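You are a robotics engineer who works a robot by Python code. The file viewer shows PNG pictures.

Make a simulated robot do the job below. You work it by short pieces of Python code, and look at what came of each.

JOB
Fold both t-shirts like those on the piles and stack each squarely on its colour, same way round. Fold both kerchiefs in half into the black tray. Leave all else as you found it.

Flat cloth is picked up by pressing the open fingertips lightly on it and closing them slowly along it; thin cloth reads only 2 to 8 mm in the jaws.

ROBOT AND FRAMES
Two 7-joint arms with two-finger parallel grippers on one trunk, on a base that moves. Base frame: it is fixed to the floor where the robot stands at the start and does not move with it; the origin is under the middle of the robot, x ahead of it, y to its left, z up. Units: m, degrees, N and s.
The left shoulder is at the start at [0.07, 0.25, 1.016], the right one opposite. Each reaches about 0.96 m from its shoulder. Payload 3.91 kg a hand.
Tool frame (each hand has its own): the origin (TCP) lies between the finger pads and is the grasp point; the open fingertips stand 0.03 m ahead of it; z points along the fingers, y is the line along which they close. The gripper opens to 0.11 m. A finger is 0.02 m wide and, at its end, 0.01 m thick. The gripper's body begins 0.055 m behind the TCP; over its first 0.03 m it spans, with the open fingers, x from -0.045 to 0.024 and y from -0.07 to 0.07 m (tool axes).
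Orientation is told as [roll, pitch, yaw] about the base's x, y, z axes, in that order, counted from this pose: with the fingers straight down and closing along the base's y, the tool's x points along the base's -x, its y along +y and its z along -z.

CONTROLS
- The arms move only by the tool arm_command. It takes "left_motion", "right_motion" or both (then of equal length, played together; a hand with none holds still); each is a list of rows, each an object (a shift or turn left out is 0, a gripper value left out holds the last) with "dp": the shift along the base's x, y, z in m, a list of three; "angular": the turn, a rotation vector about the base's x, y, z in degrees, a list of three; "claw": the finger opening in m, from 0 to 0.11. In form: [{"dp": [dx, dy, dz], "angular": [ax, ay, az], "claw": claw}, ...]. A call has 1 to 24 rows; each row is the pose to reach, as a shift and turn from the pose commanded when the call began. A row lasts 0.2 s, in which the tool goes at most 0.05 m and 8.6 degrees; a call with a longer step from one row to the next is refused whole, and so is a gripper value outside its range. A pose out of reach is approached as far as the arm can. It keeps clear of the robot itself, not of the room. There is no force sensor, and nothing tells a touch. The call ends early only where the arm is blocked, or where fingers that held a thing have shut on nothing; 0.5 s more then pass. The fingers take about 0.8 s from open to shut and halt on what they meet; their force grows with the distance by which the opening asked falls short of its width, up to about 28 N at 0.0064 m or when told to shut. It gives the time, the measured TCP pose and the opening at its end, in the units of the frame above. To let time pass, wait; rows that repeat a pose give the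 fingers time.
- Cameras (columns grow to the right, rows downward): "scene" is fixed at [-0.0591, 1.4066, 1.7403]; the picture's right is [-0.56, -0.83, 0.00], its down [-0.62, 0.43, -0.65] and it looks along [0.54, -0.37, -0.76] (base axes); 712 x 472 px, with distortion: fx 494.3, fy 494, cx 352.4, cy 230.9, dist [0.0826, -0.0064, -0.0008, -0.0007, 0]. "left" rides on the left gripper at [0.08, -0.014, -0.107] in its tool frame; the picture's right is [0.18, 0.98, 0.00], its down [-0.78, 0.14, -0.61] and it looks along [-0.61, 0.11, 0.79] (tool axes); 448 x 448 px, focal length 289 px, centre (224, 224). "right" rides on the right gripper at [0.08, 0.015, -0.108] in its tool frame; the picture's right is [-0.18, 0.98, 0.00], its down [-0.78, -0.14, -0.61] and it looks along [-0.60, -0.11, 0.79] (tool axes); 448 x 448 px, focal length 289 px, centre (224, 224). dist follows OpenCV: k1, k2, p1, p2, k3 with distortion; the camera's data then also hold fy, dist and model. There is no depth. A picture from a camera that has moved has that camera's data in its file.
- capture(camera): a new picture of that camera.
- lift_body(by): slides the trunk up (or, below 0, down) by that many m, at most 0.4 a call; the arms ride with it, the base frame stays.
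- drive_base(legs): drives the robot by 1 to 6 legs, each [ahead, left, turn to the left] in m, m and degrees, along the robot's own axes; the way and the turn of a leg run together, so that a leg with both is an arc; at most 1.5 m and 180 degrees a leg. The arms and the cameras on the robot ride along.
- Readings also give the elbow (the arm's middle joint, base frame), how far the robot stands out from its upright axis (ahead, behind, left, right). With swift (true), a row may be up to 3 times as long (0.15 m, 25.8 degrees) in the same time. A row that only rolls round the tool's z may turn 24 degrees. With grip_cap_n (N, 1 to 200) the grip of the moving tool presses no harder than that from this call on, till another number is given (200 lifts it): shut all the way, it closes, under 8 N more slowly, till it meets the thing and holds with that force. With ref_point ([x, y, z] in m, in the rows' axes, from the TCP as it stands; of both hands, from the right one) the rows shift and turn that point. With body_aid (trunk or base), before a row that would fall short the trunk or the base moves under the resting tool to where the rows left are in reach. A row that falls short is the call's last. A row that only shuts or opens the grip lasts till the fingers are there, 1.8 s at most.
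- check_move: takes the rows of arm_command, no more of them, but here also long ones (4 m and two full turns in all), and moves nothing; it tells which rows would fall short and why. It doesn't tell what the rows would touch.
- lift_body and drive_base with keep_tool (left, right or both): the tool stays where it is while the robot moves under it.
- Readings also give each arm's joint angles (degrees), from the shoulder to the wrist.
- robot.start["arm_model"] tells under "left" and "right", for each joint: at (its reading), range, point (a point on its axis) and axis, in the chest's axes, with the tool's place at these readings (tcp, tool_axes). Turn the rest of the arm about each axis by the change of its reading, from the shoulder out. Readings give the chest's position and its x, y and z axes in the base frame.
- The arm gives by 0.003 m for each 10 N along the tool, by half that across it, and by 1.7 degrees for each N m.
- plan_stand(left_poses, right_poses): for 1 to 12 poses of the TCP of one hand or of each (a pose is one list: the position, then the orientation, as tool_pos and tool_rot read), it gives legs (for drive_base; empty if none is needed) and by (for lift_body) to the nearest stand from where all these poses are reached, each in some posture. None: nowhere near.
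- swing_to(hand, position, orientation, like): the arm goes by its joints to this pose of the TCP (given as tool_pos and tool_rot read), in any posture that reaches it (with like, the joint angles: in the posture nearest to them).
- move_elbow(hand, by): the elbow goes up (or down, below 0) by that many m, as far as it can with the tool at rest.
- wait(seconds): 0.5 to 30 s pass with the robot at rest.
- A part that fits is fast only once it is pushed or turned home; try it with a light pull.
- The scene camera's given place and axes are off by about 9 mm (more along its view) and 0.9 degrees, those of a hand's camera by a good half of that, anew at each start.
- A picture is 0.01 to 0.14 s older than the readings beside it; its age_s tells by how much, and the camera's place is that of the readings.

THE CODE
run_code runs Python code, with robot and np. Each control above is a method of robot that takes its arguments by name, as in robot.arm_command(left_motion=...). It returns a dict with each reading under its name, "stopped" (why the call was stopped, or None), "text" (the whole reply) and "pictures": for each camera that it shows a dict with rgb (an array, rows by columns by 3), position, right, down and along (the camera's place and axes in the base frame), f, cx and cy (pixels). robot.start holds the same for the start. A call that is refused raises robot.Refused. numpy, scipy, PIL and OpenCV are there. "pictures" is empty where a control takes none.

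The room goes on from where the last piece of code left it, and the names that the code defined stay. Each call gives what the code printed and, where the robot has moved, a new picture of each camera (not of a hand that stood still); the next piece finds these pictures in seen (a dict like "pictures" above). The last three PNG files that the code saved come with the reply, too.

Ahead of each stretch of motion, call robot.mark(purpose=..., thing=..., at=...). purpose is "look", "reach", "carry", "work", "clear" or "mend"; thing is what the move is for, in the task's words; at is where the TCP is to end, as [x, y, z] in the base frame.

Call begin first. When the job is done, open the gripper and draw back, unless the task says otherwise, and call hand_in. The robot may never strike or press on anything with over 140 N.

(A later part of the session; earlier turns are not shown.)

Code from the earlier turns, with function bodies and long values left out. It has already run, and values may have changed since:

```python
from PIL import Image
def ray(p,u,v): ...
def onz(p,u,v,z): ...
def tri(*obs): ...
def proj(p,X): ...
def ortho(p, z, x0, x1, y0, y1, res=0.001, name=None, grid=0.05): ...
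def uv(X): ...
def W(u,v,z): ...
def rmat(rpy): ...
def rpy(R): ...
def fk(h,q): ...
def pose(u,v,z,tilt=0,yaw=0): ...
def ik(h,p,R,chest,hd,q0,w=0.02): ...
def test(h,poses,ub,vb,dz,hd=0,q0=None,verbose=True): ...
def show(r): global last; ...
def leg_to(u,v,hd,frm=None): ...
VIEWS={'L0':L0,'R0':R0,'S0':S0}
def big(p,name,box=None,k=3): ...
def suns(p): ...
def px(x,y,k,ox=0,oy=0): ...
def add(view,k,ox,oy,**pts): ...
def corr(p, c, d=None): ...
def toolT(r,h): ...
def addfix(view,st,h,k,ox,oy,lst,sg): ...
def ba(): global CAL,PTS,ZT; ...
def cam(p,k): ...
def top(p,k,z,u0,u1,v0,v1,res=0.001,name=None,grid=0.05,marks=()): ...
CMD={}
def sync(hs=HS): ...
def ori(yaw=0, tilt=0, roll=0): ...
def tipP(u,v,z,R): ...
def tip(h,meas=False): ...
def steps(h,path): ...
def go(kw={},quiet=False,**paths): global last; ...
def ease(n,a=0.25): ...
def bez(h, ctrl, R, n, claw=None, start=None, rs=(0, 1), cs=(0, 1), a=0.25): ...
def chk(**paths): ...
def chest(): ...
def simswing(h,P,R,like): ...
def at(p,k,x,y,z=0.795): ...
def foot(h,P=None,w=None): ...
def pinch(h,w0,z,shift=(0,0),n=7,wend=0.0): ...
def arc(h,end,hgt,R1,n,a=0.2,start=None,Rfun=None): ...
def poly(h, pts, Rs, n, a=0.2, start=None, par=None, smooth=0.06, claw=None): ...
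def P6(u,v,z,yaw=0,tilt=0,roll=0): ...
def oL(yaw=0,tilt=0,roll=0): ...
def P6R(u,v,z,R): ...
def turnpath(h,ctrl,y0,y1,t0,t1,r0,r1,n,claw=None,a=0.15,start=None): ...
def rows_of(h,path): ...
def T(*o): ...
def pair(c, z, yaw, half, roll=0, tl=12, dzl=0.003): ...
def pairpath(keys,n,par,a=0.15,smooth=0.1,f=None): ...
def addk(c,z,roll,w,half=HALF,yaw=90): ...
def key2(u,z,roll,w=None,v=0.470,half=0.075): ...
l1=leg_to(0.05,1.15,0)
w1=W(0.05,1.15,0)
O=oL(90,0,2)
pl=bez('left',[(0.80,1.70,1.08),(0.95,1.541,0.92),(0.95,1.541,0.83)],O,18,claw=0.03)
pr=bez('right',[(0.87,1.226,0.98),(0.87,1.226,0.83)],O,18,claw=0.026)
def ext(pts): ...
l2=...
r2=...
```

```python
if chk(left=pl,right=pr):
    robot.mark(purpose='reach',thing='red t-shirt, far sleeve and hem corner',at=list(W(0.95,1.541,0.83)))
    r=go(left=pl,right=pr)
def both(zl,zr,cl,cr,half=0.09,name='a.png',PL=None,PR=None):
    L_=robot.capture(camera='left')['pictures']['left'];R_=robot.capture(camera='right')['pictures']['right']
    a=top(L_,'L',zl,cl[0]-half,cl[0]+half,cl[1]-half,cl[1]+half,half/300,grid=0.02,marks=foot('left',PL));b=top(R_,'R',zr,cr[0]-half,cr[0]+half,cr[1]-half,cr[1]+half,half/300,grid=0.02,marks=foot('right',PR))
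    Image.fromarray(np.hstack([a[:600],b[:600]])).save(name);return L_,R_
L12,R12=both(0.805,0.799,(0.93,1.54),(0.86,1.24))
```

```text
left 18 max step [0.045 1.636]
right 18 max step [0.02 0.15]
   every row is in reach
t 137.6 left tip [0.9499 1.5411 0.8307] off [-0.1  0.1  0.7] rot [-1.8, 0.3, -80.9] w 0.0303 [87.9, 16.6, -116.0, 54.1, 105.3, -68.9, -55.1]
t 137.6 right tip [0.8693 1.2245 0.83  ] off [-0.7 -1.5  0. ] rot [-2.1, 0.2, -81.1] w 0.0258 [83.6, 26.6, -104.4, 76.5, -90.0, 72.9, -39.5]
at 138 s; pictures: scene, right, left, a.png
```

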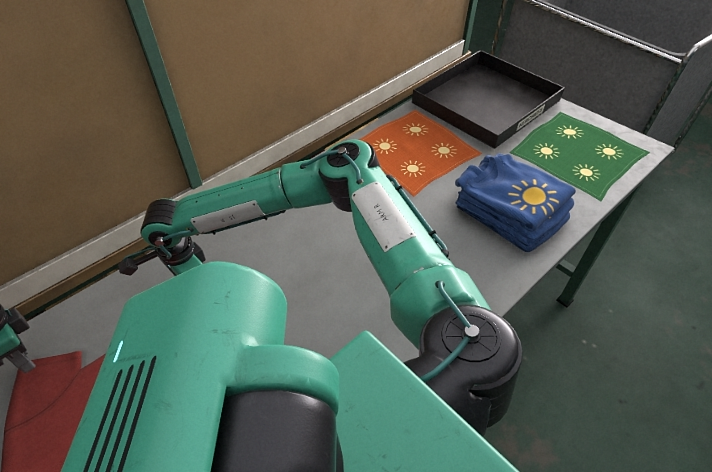

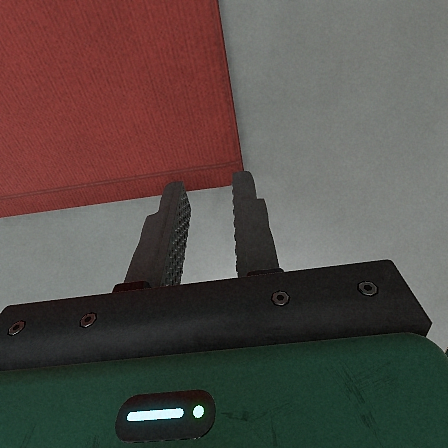

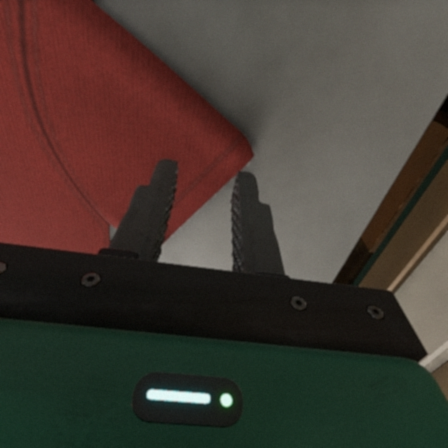

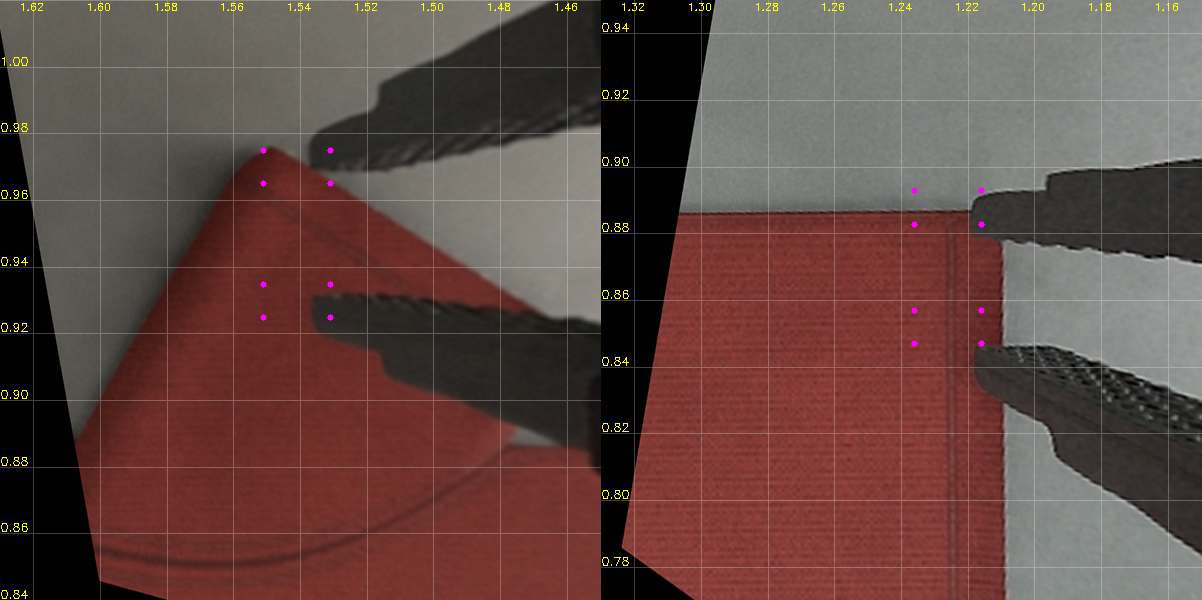

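```python
def touch(pl_,pr_,n=3):
    r=go(left=bez('left',[pl_],CMD['left'][1],n),right=bez('right',[pr_],CMD['right'][1],n))
    return tip('left',True)[2],tip('right',True)[2]
def close2(wl,wr,zl,zr,sl,sr,n=4):
    pl=pinch('left',wl,zl,sl,n=n);pr=pinch('right',wr,zr,sr,n=n)
    return go(left=pl+pl[-1:]*2,right=pr+pr[-1:]*2)
zl,zr=touch((0.949,1.544,0.800),(0.867,1.226,0.796))
if zl>0.8015 and zr>0.7975:
    robot.mark(purpose='work',thing='red t-shirt, far side fold',at=list(W(0.68,1.544,0.84)))
    r=close2(0.03,0.026,zl-0.0035,zr-0.0035,(-0.011,0),(-0.010,0))
```

```text
t 138.6 left tip [0.9489 1.5431 0.8041] off [-0.1 -0.9  4.1] rot [-1.6, 0.2, -80.9] w 0.0303 [85.7, 15.5, -117.5, 51.7, 106.0, -66.4, -56.4]
t 138.6 right tip [0.8662 1.2246 0.7992] off [-0.8 -1.4  3.2] rot [-1.9, 0.2, -81.1] w 0.0258 [80.9, 25.6, -105.2, 74.6, -91.6, 70.4, -39.9]
t 139.8 left tip [0.9382 1.5435 0.8033] off [ 0.2 -0.5  2.7] rot [-1.6, -0.1, -80.9] w 0.0024 [86.3, 17.2, -117.6, 55.6, 105.1, -65.6, -54.3]
t 139.8 right tip [0.8576 1.225  0.7993] off [ 0.6 -1.   3.6] rot [-1.7, -0.1, -81.0] w 0.0 [81.2, 26.4, -105.6, 77.0, -92.5, 70.3, -38.1]
at 140 s; pictures: scene, right, left
```

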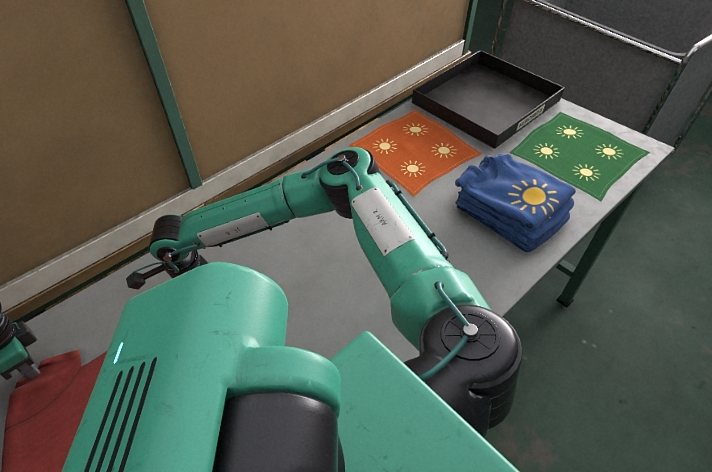

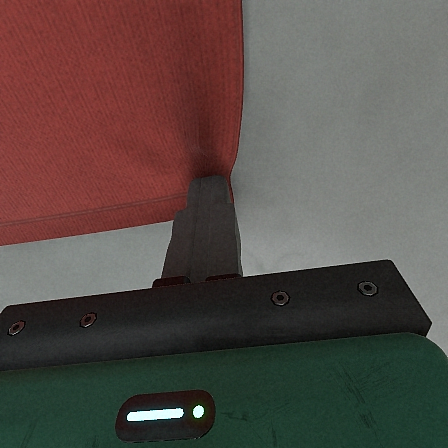

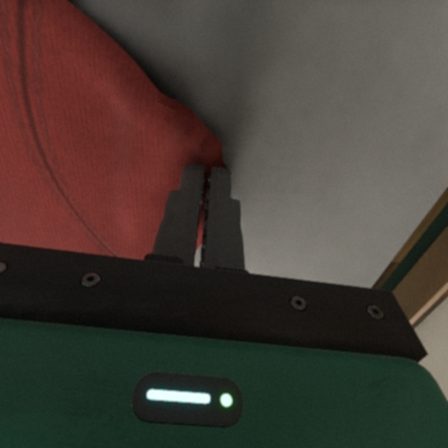

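```python
L13,R13=both(0.805,0.799,(0.93,1.54),(0.84,1.24))
im=lambda p:np.array(Image.fromarray(np.clip(p['rgb'][60:280,110:310].astype(float)*1.6,0,255).astype(np.uint8)).resize((700,770),Image.LANCZOS))
Image.fromarray(np.hstack([im(L13),im(R13)])).save('b.png')
```

```text
at 140 s; pictures: a.png, b.png
```

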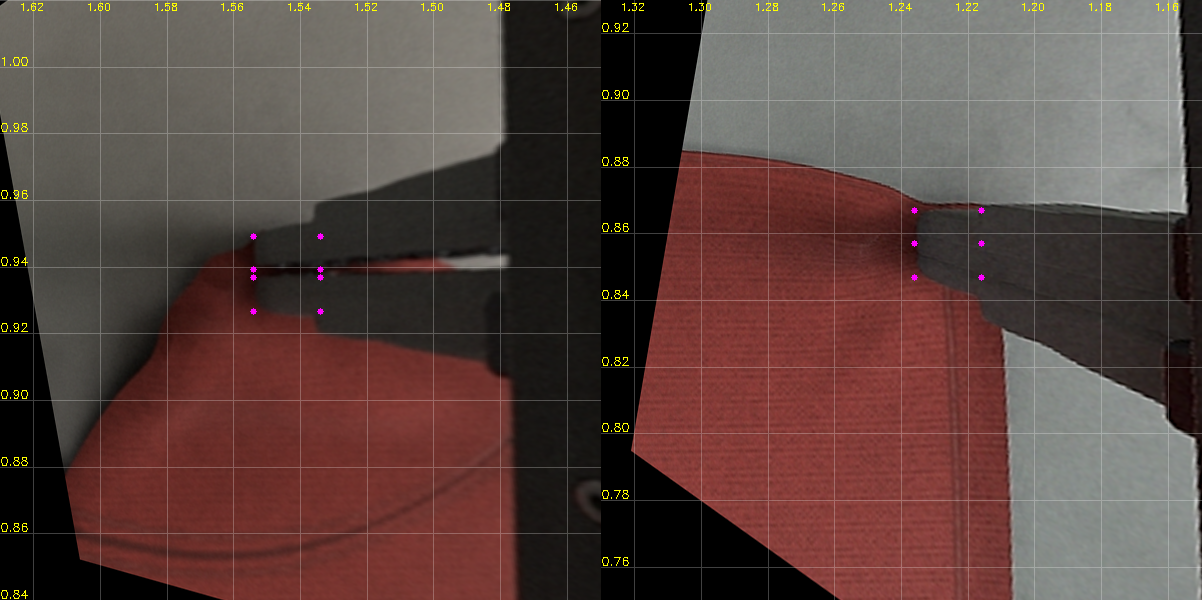

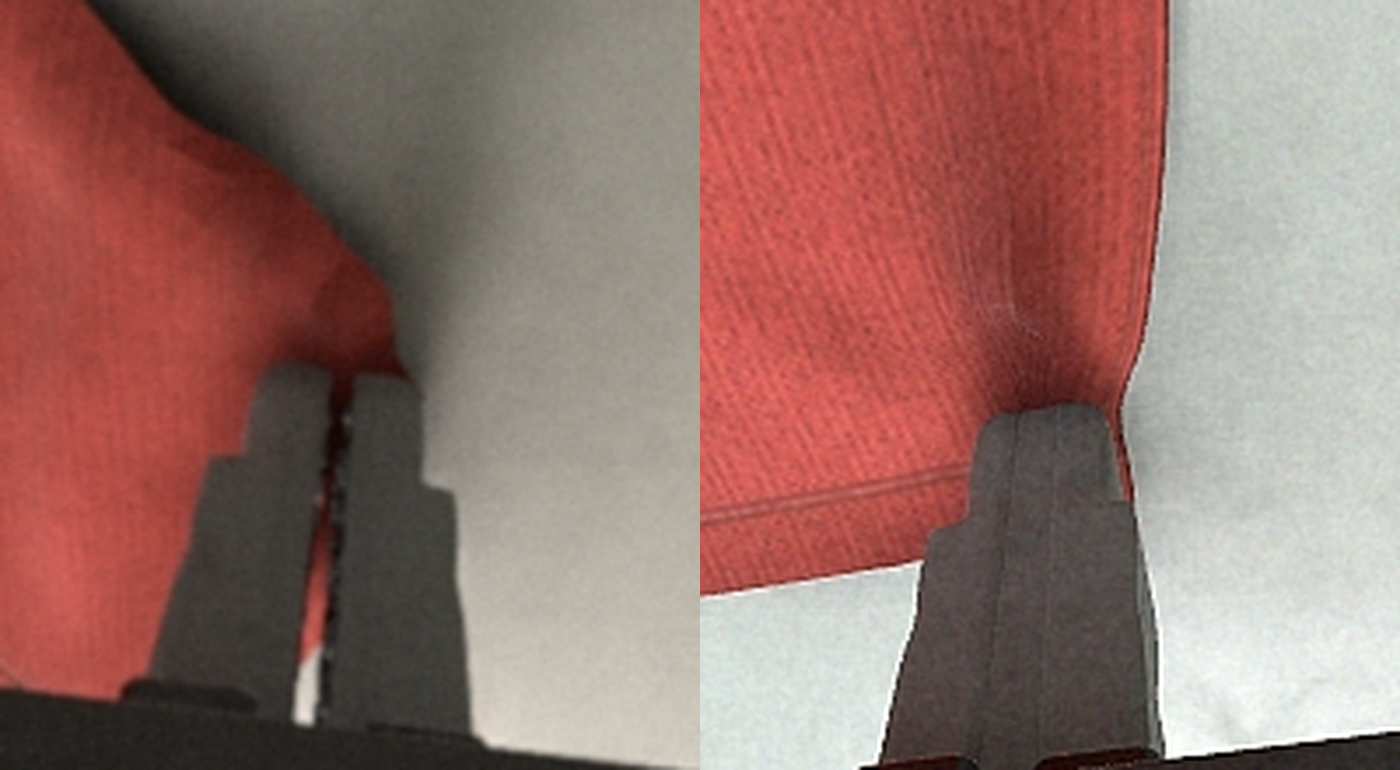

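```python
robot.mark(purpose='mend',thing='red t-shirt, missed hem pinch',at=list(W(0.846,1.226,0.826)))
O0=oL(90,0,0)
pr=[tipP(0.859,1.226,0.804,O0)+(0.015,),tipP(0.861,1.226,0.809,O0)+(0.038,),tipP(0.862,1.226,0.805,O0)+(0.038,),tipP(0.862,1.226,0.798,O0)+(0.038,),tipP(0.862,1.226,0.796,O0)+(0.038,)]
r=go(right=pr)
Rp=robot.capture(camera='right')['pictures']['right'];top(Rp,'R',0.799,0.77,0.93,1.16,1.32,0.0003,grid=0.02,marks=foot('right'),name='a.png')
pr=pinch('right',0.038,0.796,(-0.012,0),n=5);r=go(right=pr+pr[-1:]*2)
```

```text
t 141.0 right tip [0.8612 1.2246 0.799 ] off [-0.8 -1.4  3. ] rot [0.0, 0.2, -81.1] w 0.0381 [81.2, 26.9, -105.5, 77.7, -93.9, 69.0, -37.3]
t 142.5 right tip [0.8501 1.2254 0.799 ] off [ 0.1 -0.6  3. ] rot [0.0, -0.1, -81.0] w 0.0037 [81.4, 27.7, -105.9, 80.3, -94.8, 69.1, -35.4]
at 143 s; pictures: scene, right, a.png
```

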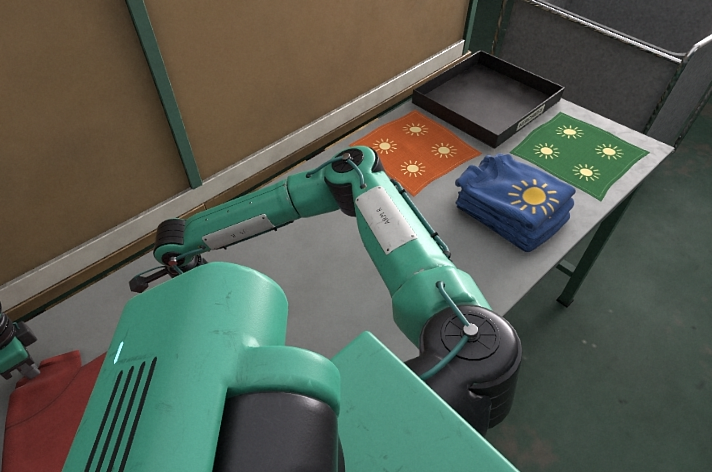

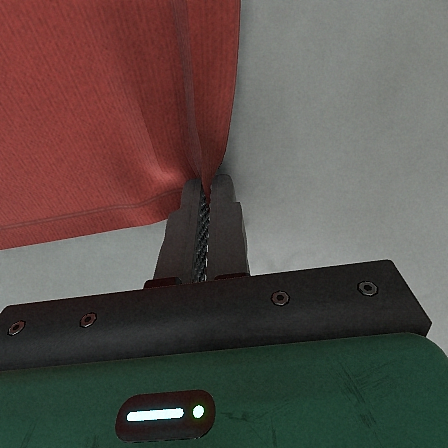

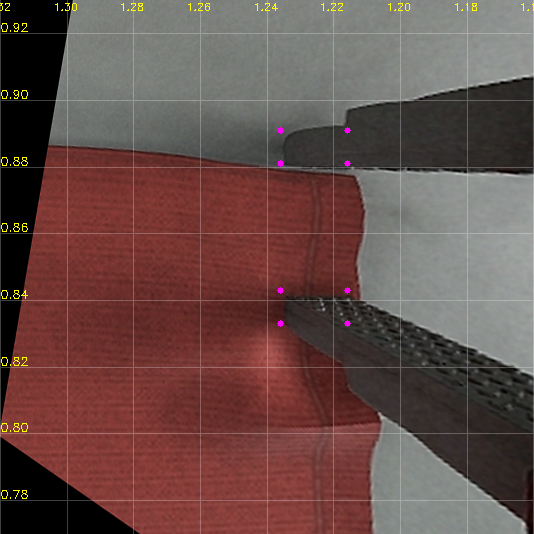

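```python
robot.mark(purpose='work',thing='red t-shirt, far side fold',at=list(W(0.68,1.544,0.84)))
pl=poly('left',[(0.88,1.544,0.872),(0.81,1.544,0.930),(0.698,1.544,0.820)],[oL(90,0,-5),oL(90,0,-15),oL(90,0,-40)],13,par=[0.26,0.53,1],smooth=0.06)
pr=poly('right',[(0.835,1.226,0.818),(0.815,1.226,0.832),(0.795,1.226,0.813)],[oL(90,0,-5),oL(90,0,-15),oL(90,0,-40)],13,par=[0.26,0.53,1],smooth=0.06)
if chk(left=pl,right=pr): r=go(left=pl,right=pr)
L14,R14=both(0.806,0.803,(0.75,1.55),(0.79,1.27),half=0.13)
```

```text
left 13 max step [0.035 5.115]
right 13 max step [0.01  5.115]
   every row is in reach
t 146.3 left tip [0.6977 1.543  0.8204] off [-0.3 -1.   0.4] rot [40.2, -0.1, -80.9] w 0.002 [83.8, 39.2, -127.1, 128.9, 16.3, -75.3, 24.9]
t 146.3 right tip [0.7948 1.2246 0.813 ] off [-0.2 -1.4  0. ] rot [40.0, -0.2, -80.8] w 0.0034 [78.3, 37.8, -114.1, 113.8, -156.7, 67.5, 10.7]
at 146 s; pictures: scene, right, left, a.png
```

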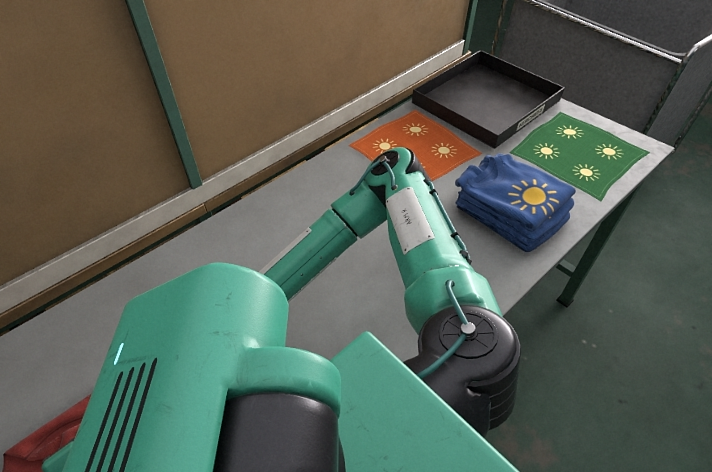

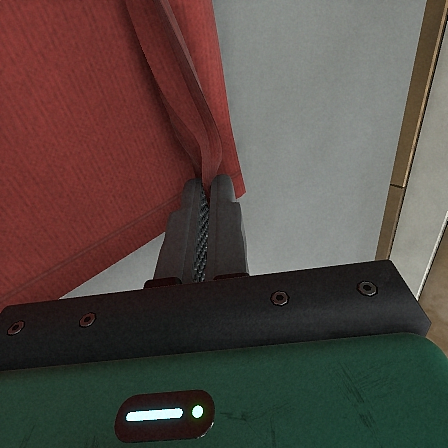

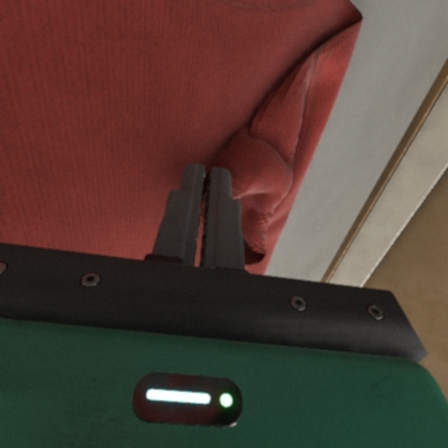

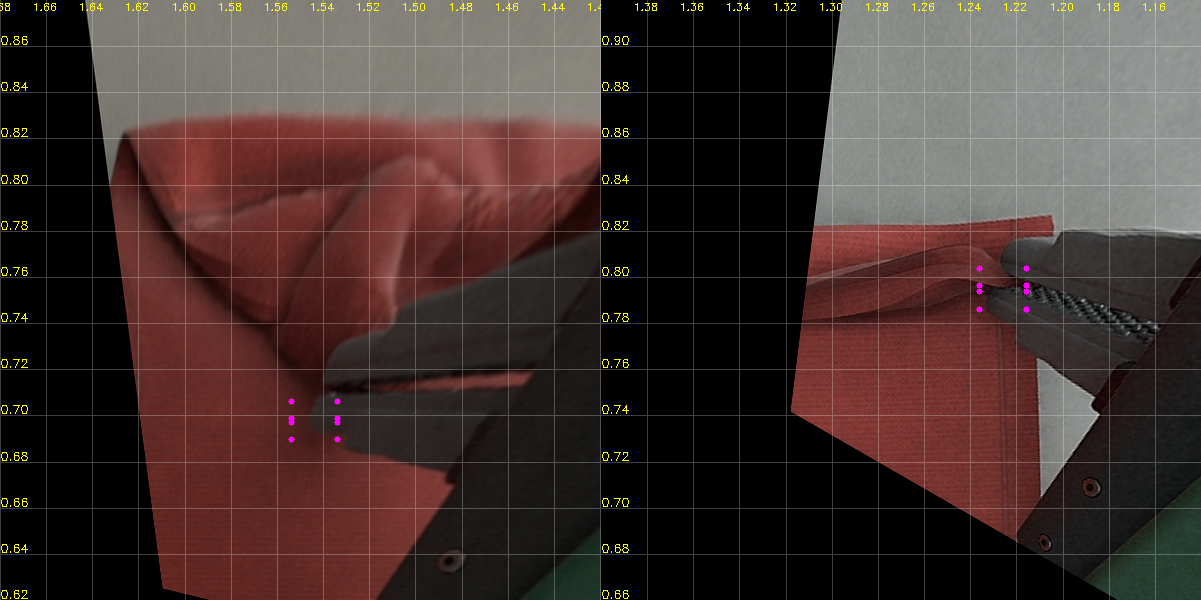

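```python
sc=seen['scene']
for z in(0.805,0.812): print(at(sc,'S',5,452,z),at(sc,'S',45,424,z),at(sc,'S',87,397,z))
print(T((sc,'S',4,454),(L14,'L',362,17)),T((sc,'S',4,454),(L14,'L',361,20)))
big(sc,'b.png',(0,370,120,472),7)
Image.fromarray(np.clip(L14['rgb'][0:290,130:380].astype(float)*1.6,0,255).astype(np.uint8)).resize((750,870),Image.LANCZOS).save('c.png')
```

```text
[0.8139 1.6288 0.805 ] [0.8159 1.5635 0.805 ] [0.8135 1.4902 0.805 ]
[0.809 1.627 0.812] [0.811  1.5623 0.812 ] [0.8087 1.4895 0.812 ]
(array([0.8032, 1.6272, 0.8165]), [0.001, 0.001]) (array([0.8024, 1.6263, 0.8174]), [0.0016, 0.0016])
at 146 s; pictures: b.png, c.png
```

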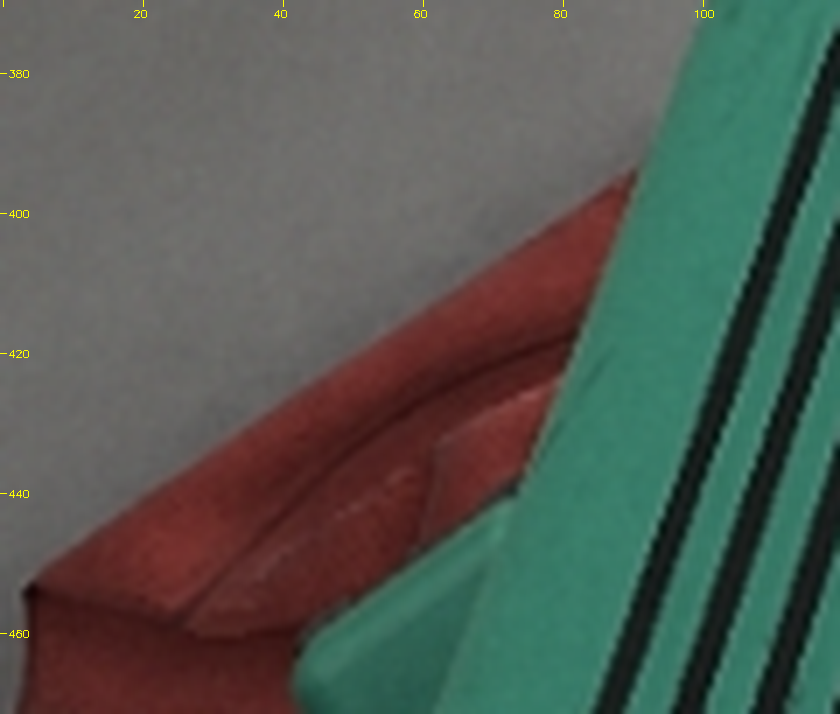

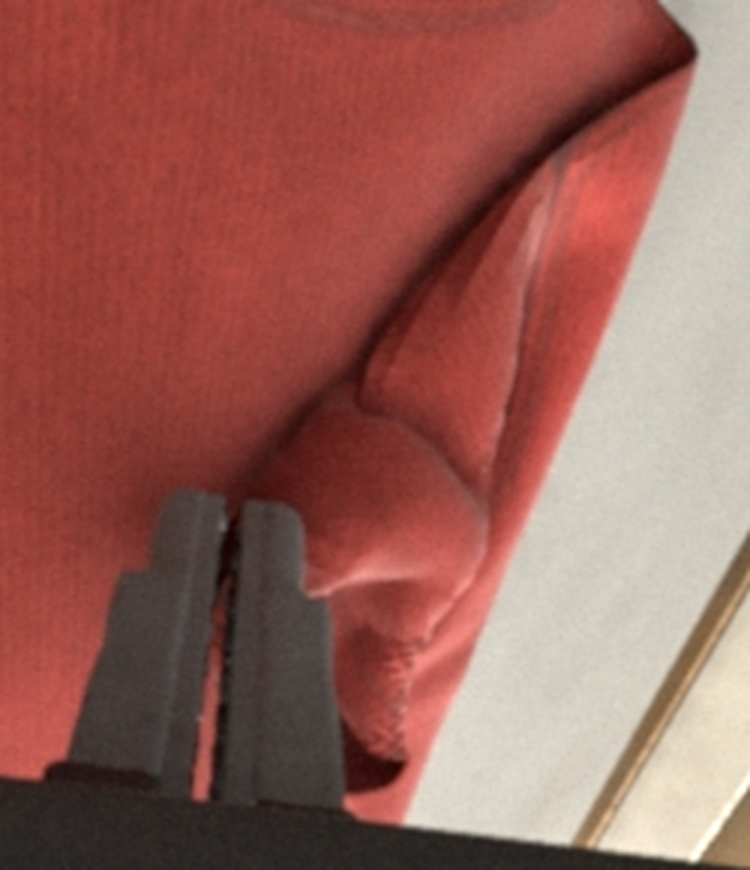

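```python
Oe=oL(90,0,-40)
pl=[tipP(0.690,1.544,0.821,Oe)+(0.0,),tipP(0.686,1.544,0.825,Oe)+(0.02,),tipP(0.676,1.544,0.830,Oe)+(0.035,)]
pr=[tipP(0.791,1.226,0.813,Oe)+(0.0,),tipP(0.787,1.226,0.817,Oe)+(0.02,),tipP(0.777,1.226,0.822,Oe)+(0.035,)]
pl+=bez('left',[(0.64,1.544,0.86),(0.56,1.544,0.86),(0.487,1.544,0.825)],oL(90,0,0),10,claw=0.036,start=pl[-1][:2],rs=(0,0.7))
pr+=bez('right',[(0.73,1.226,0.85),(0.62,1.226,0.86),(0.573,1.226,0.825)],oL(90,0,0),10,claw=0.036,start=pr[-1][:2],rs=(0,0.7))
if chk(left=pl,right=pr):
    robot.mark(purpose='reach',thing='red t-shirt, near sleeve and hem corner',at=list(W(0.487,1.544,0.83)))
    r=go(left=pl[:7],right=pr[:7])
    L15=robot.capture(camera='left')['pictures']['left'];R15=robot.capture(camera='right')['pictures']['right']
    r=go(left=pl[7:],right=pr[7:])
    L16,R16=both(0.805,0.799,(0.52,1.54),(0.59,1.24))
    Image.fromarray(np.clip(np.hstack([L15['rgb'][:290],R15['rgb'][:290]]).astype(float)*1.5,0,255).astype(np.uint8)).resize((1344,435),Image.LANCZOS).save('b.png')
```

```text
left 13 max step [0.025 7.619]
right 13 max step [0.027 7.619]
   every row is in reach
t 148.2 left tip [0.608  1.5437 0.8525] off [-0.1 -0.3  0.8] rot [19.2, -0.1, -80.9] w 0.0354 [91.1, 41.9, -124.4, 138.2, 44.1, -72.5, 18.3]
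t 148.2 right tip [0.7029 1.2252 0.8453] off [-0.2 -0.8  0.7] rot [19.2, 0.2, -80.8] w 0.035 [84.2, 40.9, -111.4, 123.0, -128.6, 71.2, 2.3]
t 149.8 left tip [0.4867 1.5435 0.8255] off [-0.3 -0.5  0.5] rot [0.0, -0.2, -80.9] w 0.0354 [85.4, 41.2, -125.8, 143.1, 55.1, -70.8, 19.3]
t 149.8 right tip [0.5726 1.2249 0.8252] off [-0.4 -1.1  0.2] rot [0.3, 0.2, -80.9] w 0.035 [81.4, 41.9, -113.0, 131.2, -115.2, 73.2, 4.4]
at 150 s; pictures: scene, right, left, a.png, b.png
```

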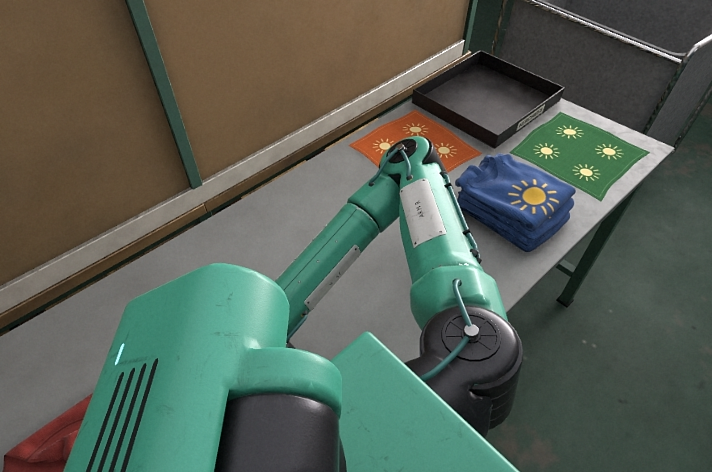

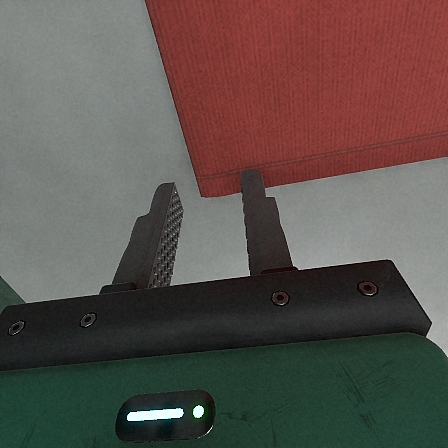

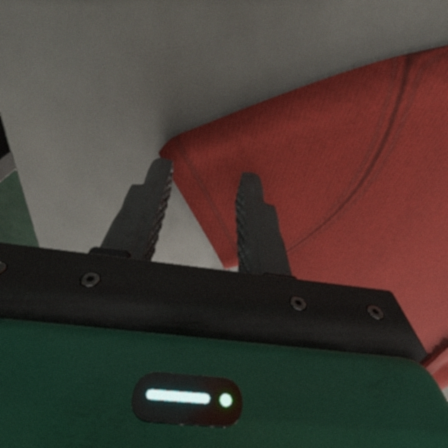

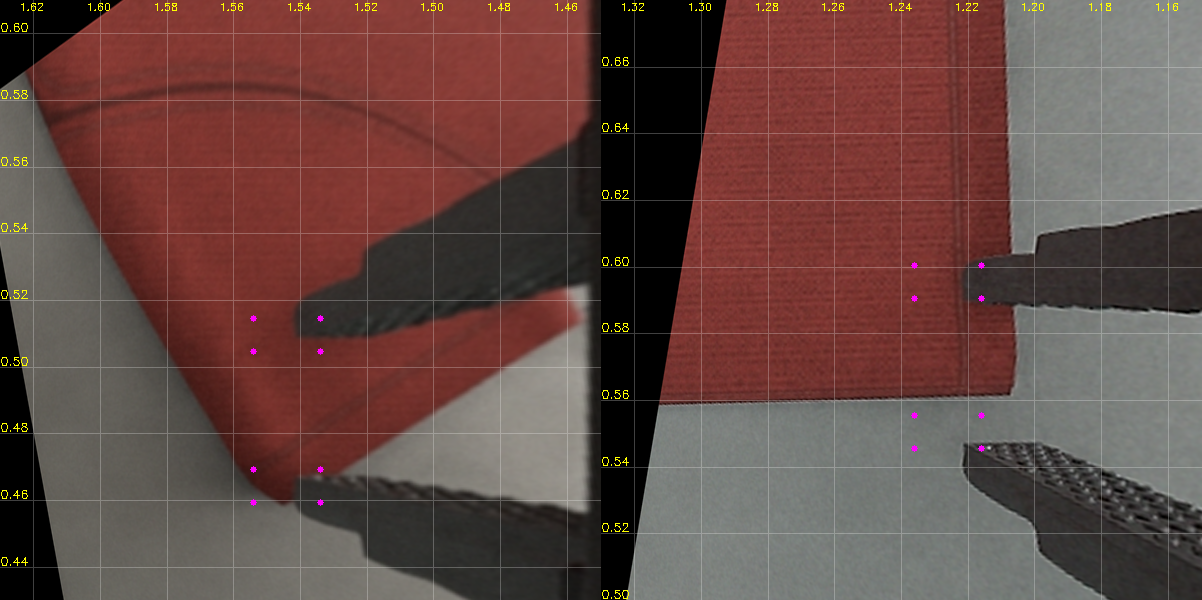

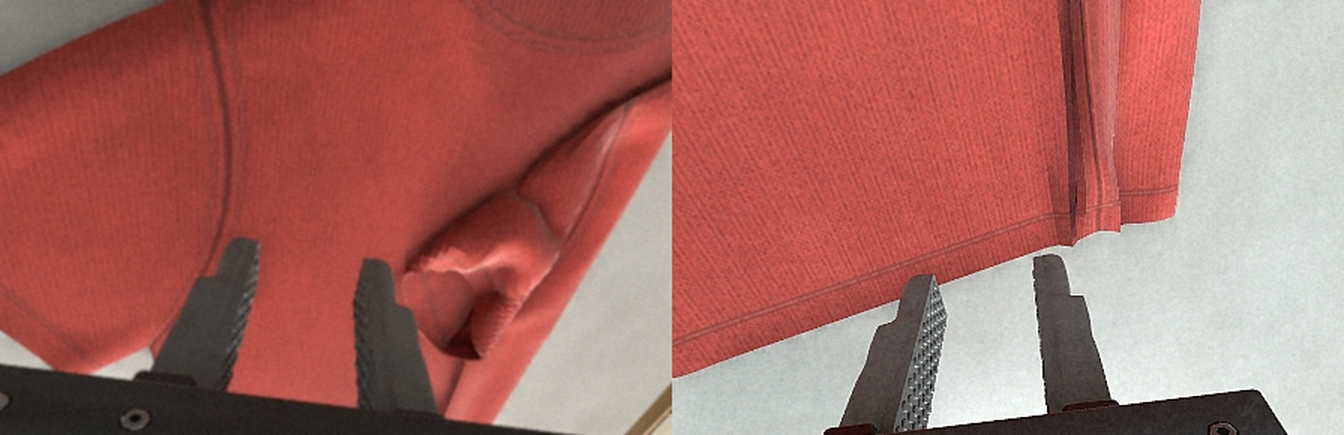

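```python
def bright(p,name,box,k=4,g=1.6):
    q=dict(p);q['rgb']=np.clip(p['rgb'].astype(float)*g,0,255).astype(np.uint8);big(q,name,box,k)
bright(L15,'a.png',(230,20,448,290),4);bright(R15,'b.png',(200,0,400,200),5)
print(uv(cam(L15,'L')['position']),uv(cam(L14,'L')['position']),uv(cam(R15,'R')['position']))
bright(seen['scene'],'c.png',(0,370,120,472),7)
for z in(0.805,0.815,0.825,0.835): print(z,[tuple(at(L15,'L',*q,z)[:2]) for q in[(270,180),(298,163),(352,143),(371,160),(318,238),(330,182)]],[tuple(at(R15,'R',*q,z)[:2]) for q in[(268,163),(298,154),(335,143),(262,20),(285,20)]])
```

```text
[0.5589 1.6226 0.9798] [0.6061 1.6216 0.9219] [0.6765 1.3065 0.9814]
0.805 [(np.float64(0.6821), np.float64(1.5131)), (np.float64(0.7032), np.float64(1.5285)), (np.float64(0.7491), np.float64(1.5469)), (np.float64(0.7803), np.float64(1.5316)), (np.float64(0.7648), np.float64(1.4392)), (np.float64(0.7452), np.float64(1.5096))] [(np.float64(0.7559), np.float64(1.21)), (np.float64(0.7804), np.float64(1.2095)), (np.float64(0.812), np.float64(1.2088)), (np.float64(0.7592), np.float64(1.2953)), (np.float64(0.7732), np.float64(1.2929))]
0.815 [(np.float64(0.6751), np.float64(1.5194)), (np.float64(0.6949), np.float64(1.5339)), (np.float64(0.7383), np.float64(1.5512)), (np.float64(0.7677), np.float64(1.5368)), (np.float64(0.753), np.float64(1.4497)), (np.float64(0.7346), np.float64(1.516))] [(np.float64(0.7514), np.float64(1.2155)), (np.float64(0.7745), np.float64(1.215)), (np.float64(0.8043), np.float64(1.2144)), (np.float64(0.7545), np.float64(1.2959)), (np.float64(0.7677), np.float64(1.2937))]
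0.825 [(np.float64(0.668), np.float64(1.5256)), (np.float64(0.6867), np.float64(1.5392)), (np.float64(0.7274), np.float64(1.5555)), (np.float64(0.755), np.float64(1.542)), (np.float64(0.7412), np.float64(1.4602)), (np.float64(0.7239), np.float64(1.5225))] [(np.float64(0.7469), np.float64(1.221)), (np.float64(0.7686), np.float64(1.2205)), (np.float64(0.7966), np.float64(1.2199)), (np.float64(0.7498), np.float64(1.2966)), (np.float64(0.7622), np.float64(1.2944))]
0.835 [(np.float64(0.661), np.float64(1.5319)), (np.float64(0.6784), np.float64(1.5446)), (np.float64(0.7165), np.float64(1.5599)), (np.float64(0.7423), np.float64(1.5472)), (np.float64(0.7294), np.float64(1.4707)), (np.float64(0.7133), np.float64(1.529))] [(np.float64(0.7424), np.float64(1.2264)), (np.float64(0.7627), np.float64(1.226)), (np.float64(0.789), np.float64(1.2254)), (np.float64(0.7451), np.float64(1.2972)), (np.float64(0.7567), np.float64(1.2952))]
at 150 s; pictures: a.png, b.png, c.png
```

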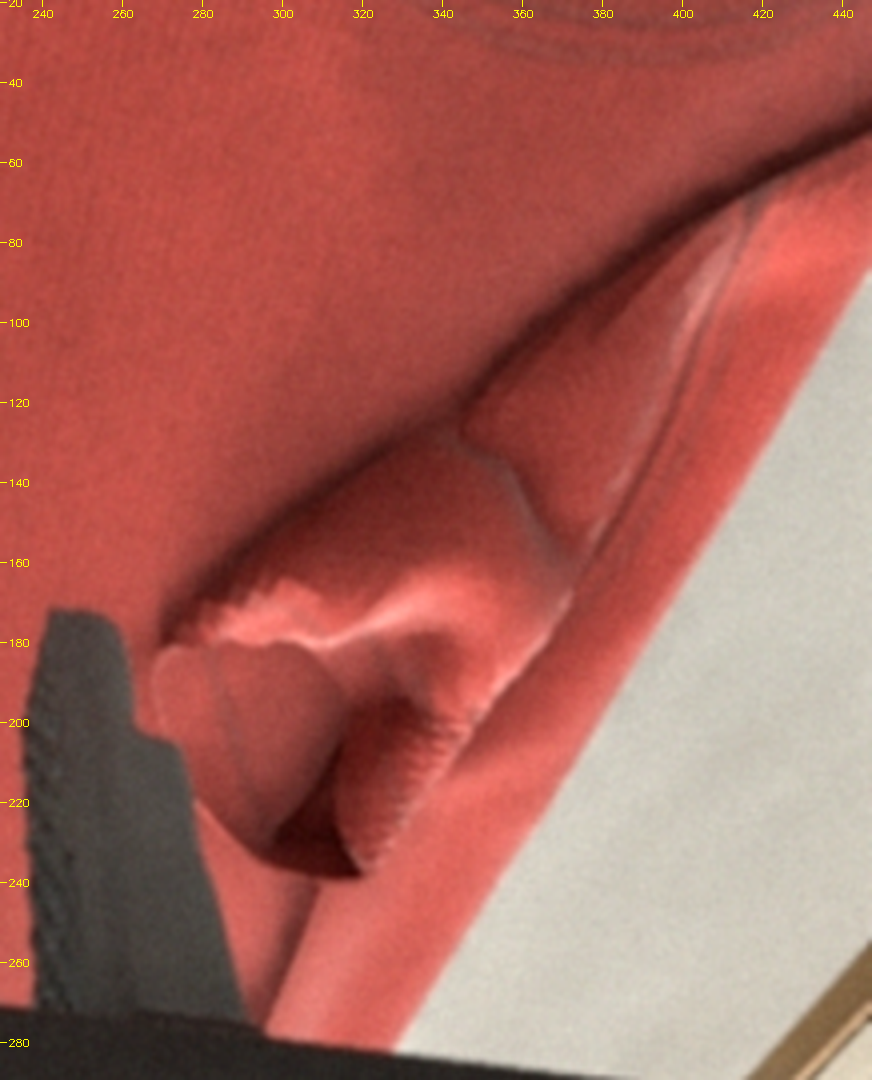

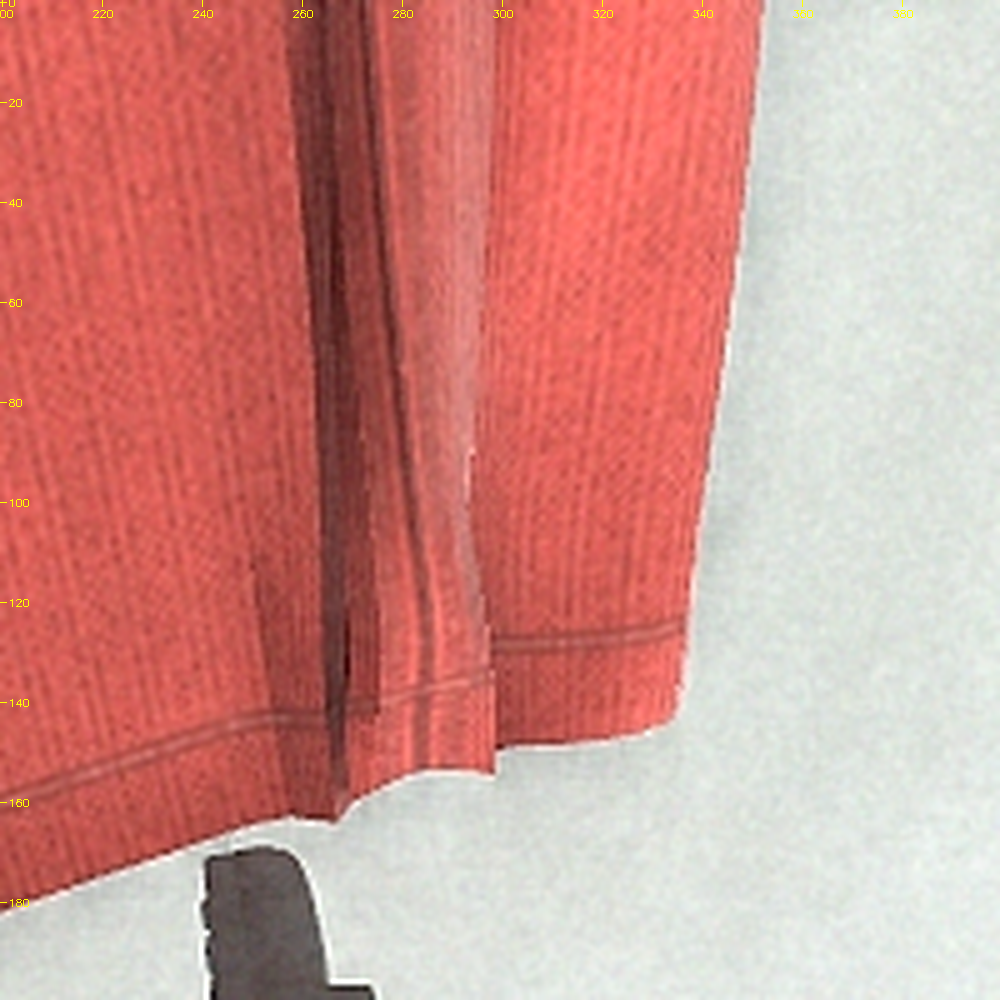

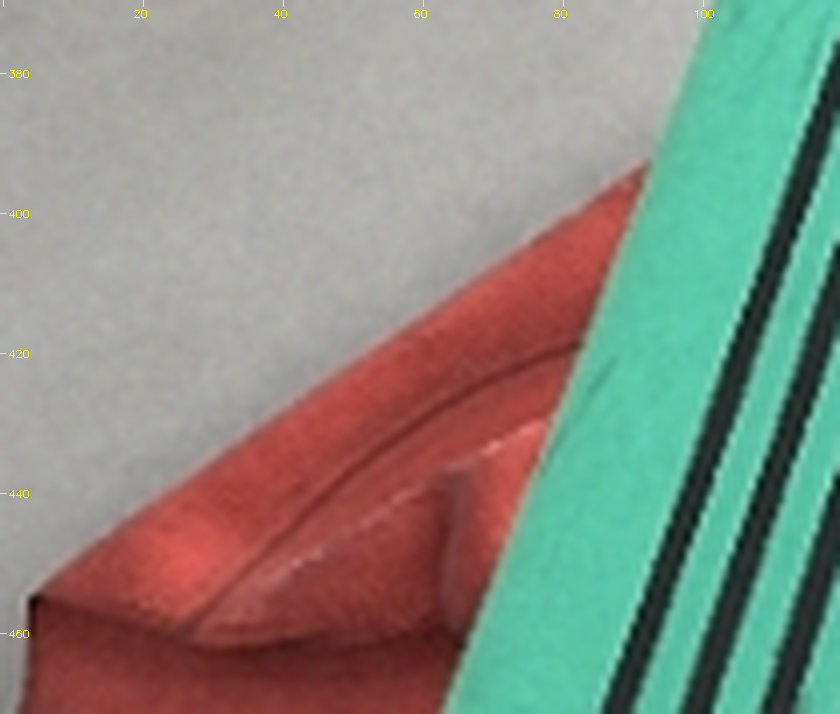

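```python
pl=bez('left',[(0.478,1.548,0.815),(0.478,1.548,0.800)],oL(90,0,0),3,claw=0.042);pr=bez('right',[(0.585,1.223,0.815),(0.585,1.223,0.796)],oL(90,0,0),3,claw=0.039)
if chk(left=pl,right=pr):
    r=go(left=pl,right=pr);zl,zr=tip('left',True)[2],tip('right',True)[2]
    if zl>0.8012 and zr>0.7975:
        robot.mark(purpose='work',thing='red t-shirt, near side fold',at=list(W(0.75,1.548,0.86)))
        r=close2(0.042,0.039,zl-0.0035,zr-0.0035,(0.014,0),(0.013,0),n=5)
```

```text
left 3 max step [0.012 0.   ]
right 3 max step [0.014 0.   ]
   every row is in reach
t 151.0 left tip [0.4775 1.5474 0.8028] off [-0.5 -0.6  2.8] rot [0.3, -0.2, -80.9] w 0.0422 [82.5, 40.9, -128.4, 142.0, 49.8, -69.9, 20.7]
t 151.0 right tip [0.5846 1.2226 0.7996] off [-0.4 -0.4  3.6] rot [0.5, 0.1, -80.8] w 0.0388 [79.8, 41.1, -114.9, 127.4, -117.2, 70.6, 2.6]
t 152.5 left tip [0.4904 1.547  0.8031] off [-1.6 -1.   3.8] rot [0.2, -0.1, -80.9] w 0.0034 [83.5, 41.1, -127.8, 140.5, 52.0, -68.9, 18.5]
t 152.5 right tip [0.5967 1.2227 0.7997] off [-1.3 -0.3  3.6] rot [0.1, 0.3, -81.0] w 0.0041 [80.2, 41.1, -114.2, 125.4, -115.3, 69.9, 0.4]
at 152 s; pictures: scene, right, left
```

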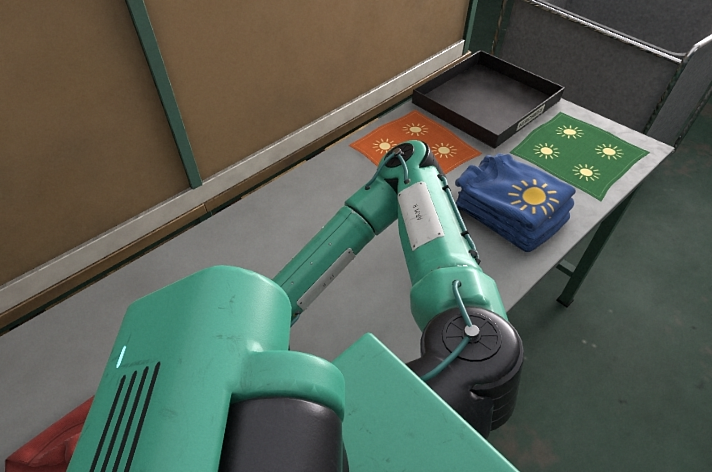

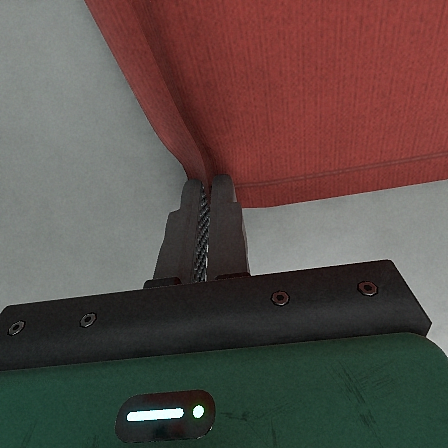

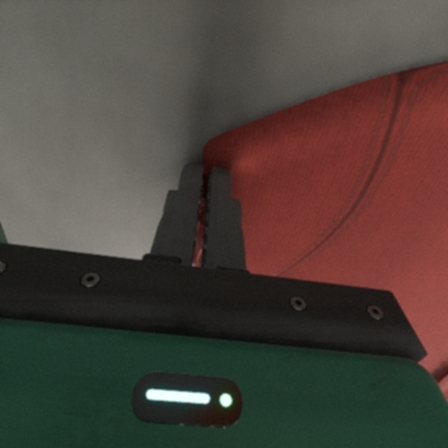

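```python
pl=poly('left',[(0.552,1.548,0.870),(0.624,1.548,0.932),(0.732,1.548,0.834)],[oL(90,0,5),oL(90,0,15),oL(90,0,40)],13,par=[0.26,0.53,1],smooth=0.06)
pr=poly('right',[(0.611,1.223,0.816),(0.628,1.223,0.830),(0.649,1.223,0.813)],[oL(90,0,5),oL(90,0,15),oL(90,0,40)],13,par=[0.26,0.53,1],smooth=0.06)
if chk(left=pl,right=pr): r=go(left=pl,right=pr)
L17,R17=both(0.81,0.805,(0.69,1.55),(0.68,1.27),half=0.13)
```

```text
left 13 max step [0.035 5.115]
right 13 max step [0.009 5.115]
   every row is in reach
t 155.4 left tip [0.7316 1.5466 0.8341] off [-0.4 -1.4  0.1] rot [-40.1, 0.0, -81.0] w 0.0034 [84.3, 25.8, -113.9, 74.2, 121.1, -91.7, -47.6]
t 155.4 right tip [0.6486 1.2225 0.8133] off [-0.4 -0.5  0.3] rot [-39.9, 0.1, -81.3] w 0.0037 [77.7, 31.8, -107.4, 90.3, -66.8, 87.7, -35.4]
at 155 s; pictures: scene, right, left, a.png
```

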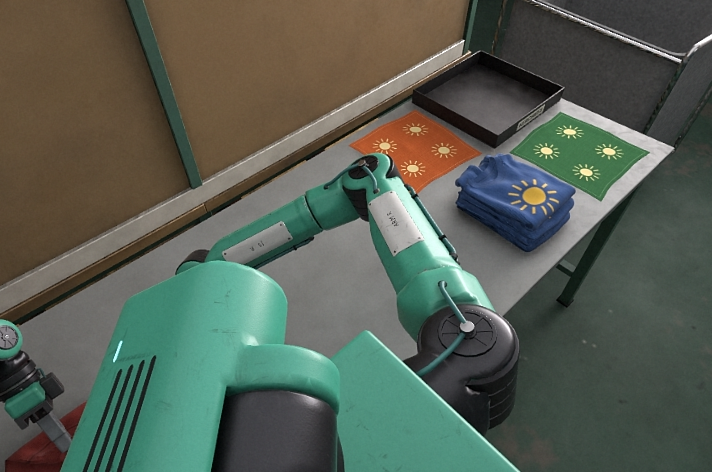

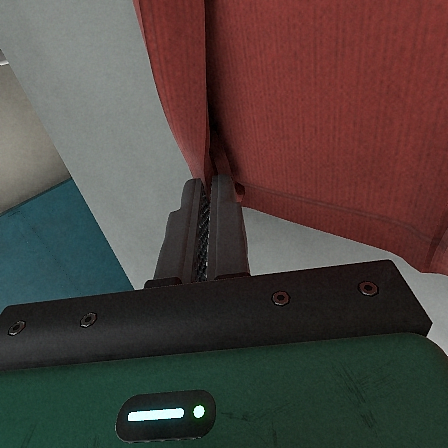

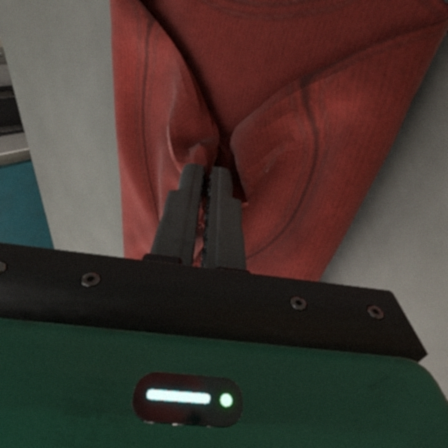

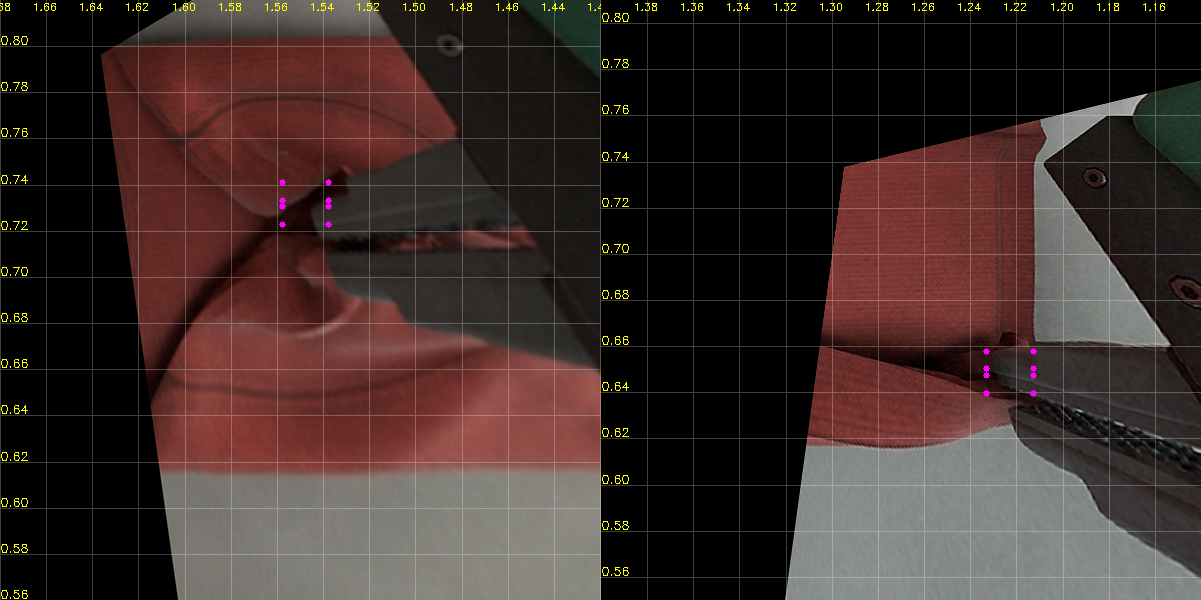

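```python
Oe=oL(90,0,40)
pl=[tipP(0.740,1.548,0.833,Oe)+(0.0,),tipP(0.744,1.548,0.836,Oe)+(0.02,),tipP(0.754,1.548,0.841,Oe)+(0.035,)]
pr=[tipP(0.660,1.223,0.813,Oe)+(0.0,),tipP(0.665,1.223,0.816,Oe)+(0.02,),tipP(0.676,1.223,0.821,Oe)+(0.035,)]
pl+=bez('left',[(0.79,1.548,0.86),(0.79,1.57,0.98)],oL(60,0,5),7,claw=0.04,start=pl[-1][:2])
pr+=bez('right',[(0.71,1.223,0.84),(0.69,1.30,0.98)],oL(60,0,5),7,claw=0.04,start=pr[-1][:2])
pl2=bez('left',[(0.79,1.61,0.97),(0.788,1.613,0.86)],oL(0,-7,-3),11,claw=0.04,start=pl[-1][:2],rs=(0,0.85))
pr2=bez('right',[(0.64,1.58,0.99),(0.634,1.613,0.86)],oL(0,11,-3),11,claw=0.04,start=pr[-1][:2],rs=(0,0.85))
l3=[tipP(0.788,1.613,0.80,oL(0,-7,-3)),tipP(0.79,1.425,0.98,oL(0,-7,0)),tipP(0.795,1.276,0.826,oL(0,-7,20)),tipP(0.795,1.245,0.805,oL(0,-7,7)),tipP(0.79,1.33,1.07,oL(0,-7,0))]
r3=[tipP(0.634,1.613,0.80,oL(0,11,-3)),tipP(0.636,1.425,0.98,oL(0,11,0)),tipP(0.64,1.276,0.826,oL(0,11,20)),tipP(0.64,1.245,0.805,oL(0,11,7)),tipP(0.636,1.33,1.07,oL(0,11,0))]
chk(left=pl[1::2]+pl2[::2]+l3,right=pr[1::2]+pr2[::2]+r3)
if chk(left=pl,right=pr):
    robot.mark(purpose='reach',thing='red t-shirt, shoulders',at=list(W(0.788,1.613,0.83)))
    r=go(left=pl,right=pr)
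    L18=robot.capture(camera='left')['pictures']['left'];R18=robot.capture(camera='right')['pictures']['right']
    a=top(L18,'L',0.806,0.56,0.88,1.38,1.70,0.0005);b=top(R18,'R',0.804,0.56,0.88,1.15,1.47,0.0005)
    Image.fromarray(np.clip(np.hstack([a[:640],b[:640]])*1.3,0,255).astype(np.uint8)).save('a.png')
```

```text
left 16 max step [ 0.28 20.  ]
right 16 max step [ 0.28 20.  ]
   every row is in reach
left 10 max step [0.03  8.722]
right 10 max step [0.036 8.722]
   every row is in reach
Traceback (most recent call last):
  File "code98", line 14, in <module>
    r=go(left=pl,right=pr)
  File "code11", line 29, in go
    r=robot.arm_command(**{h+'_motion':rows_of(h,p) for h,p in paths.items()},**kw)
Refused: row 6 steps farther than a row can; nothing moved
at 155 s; pictures: scene
```

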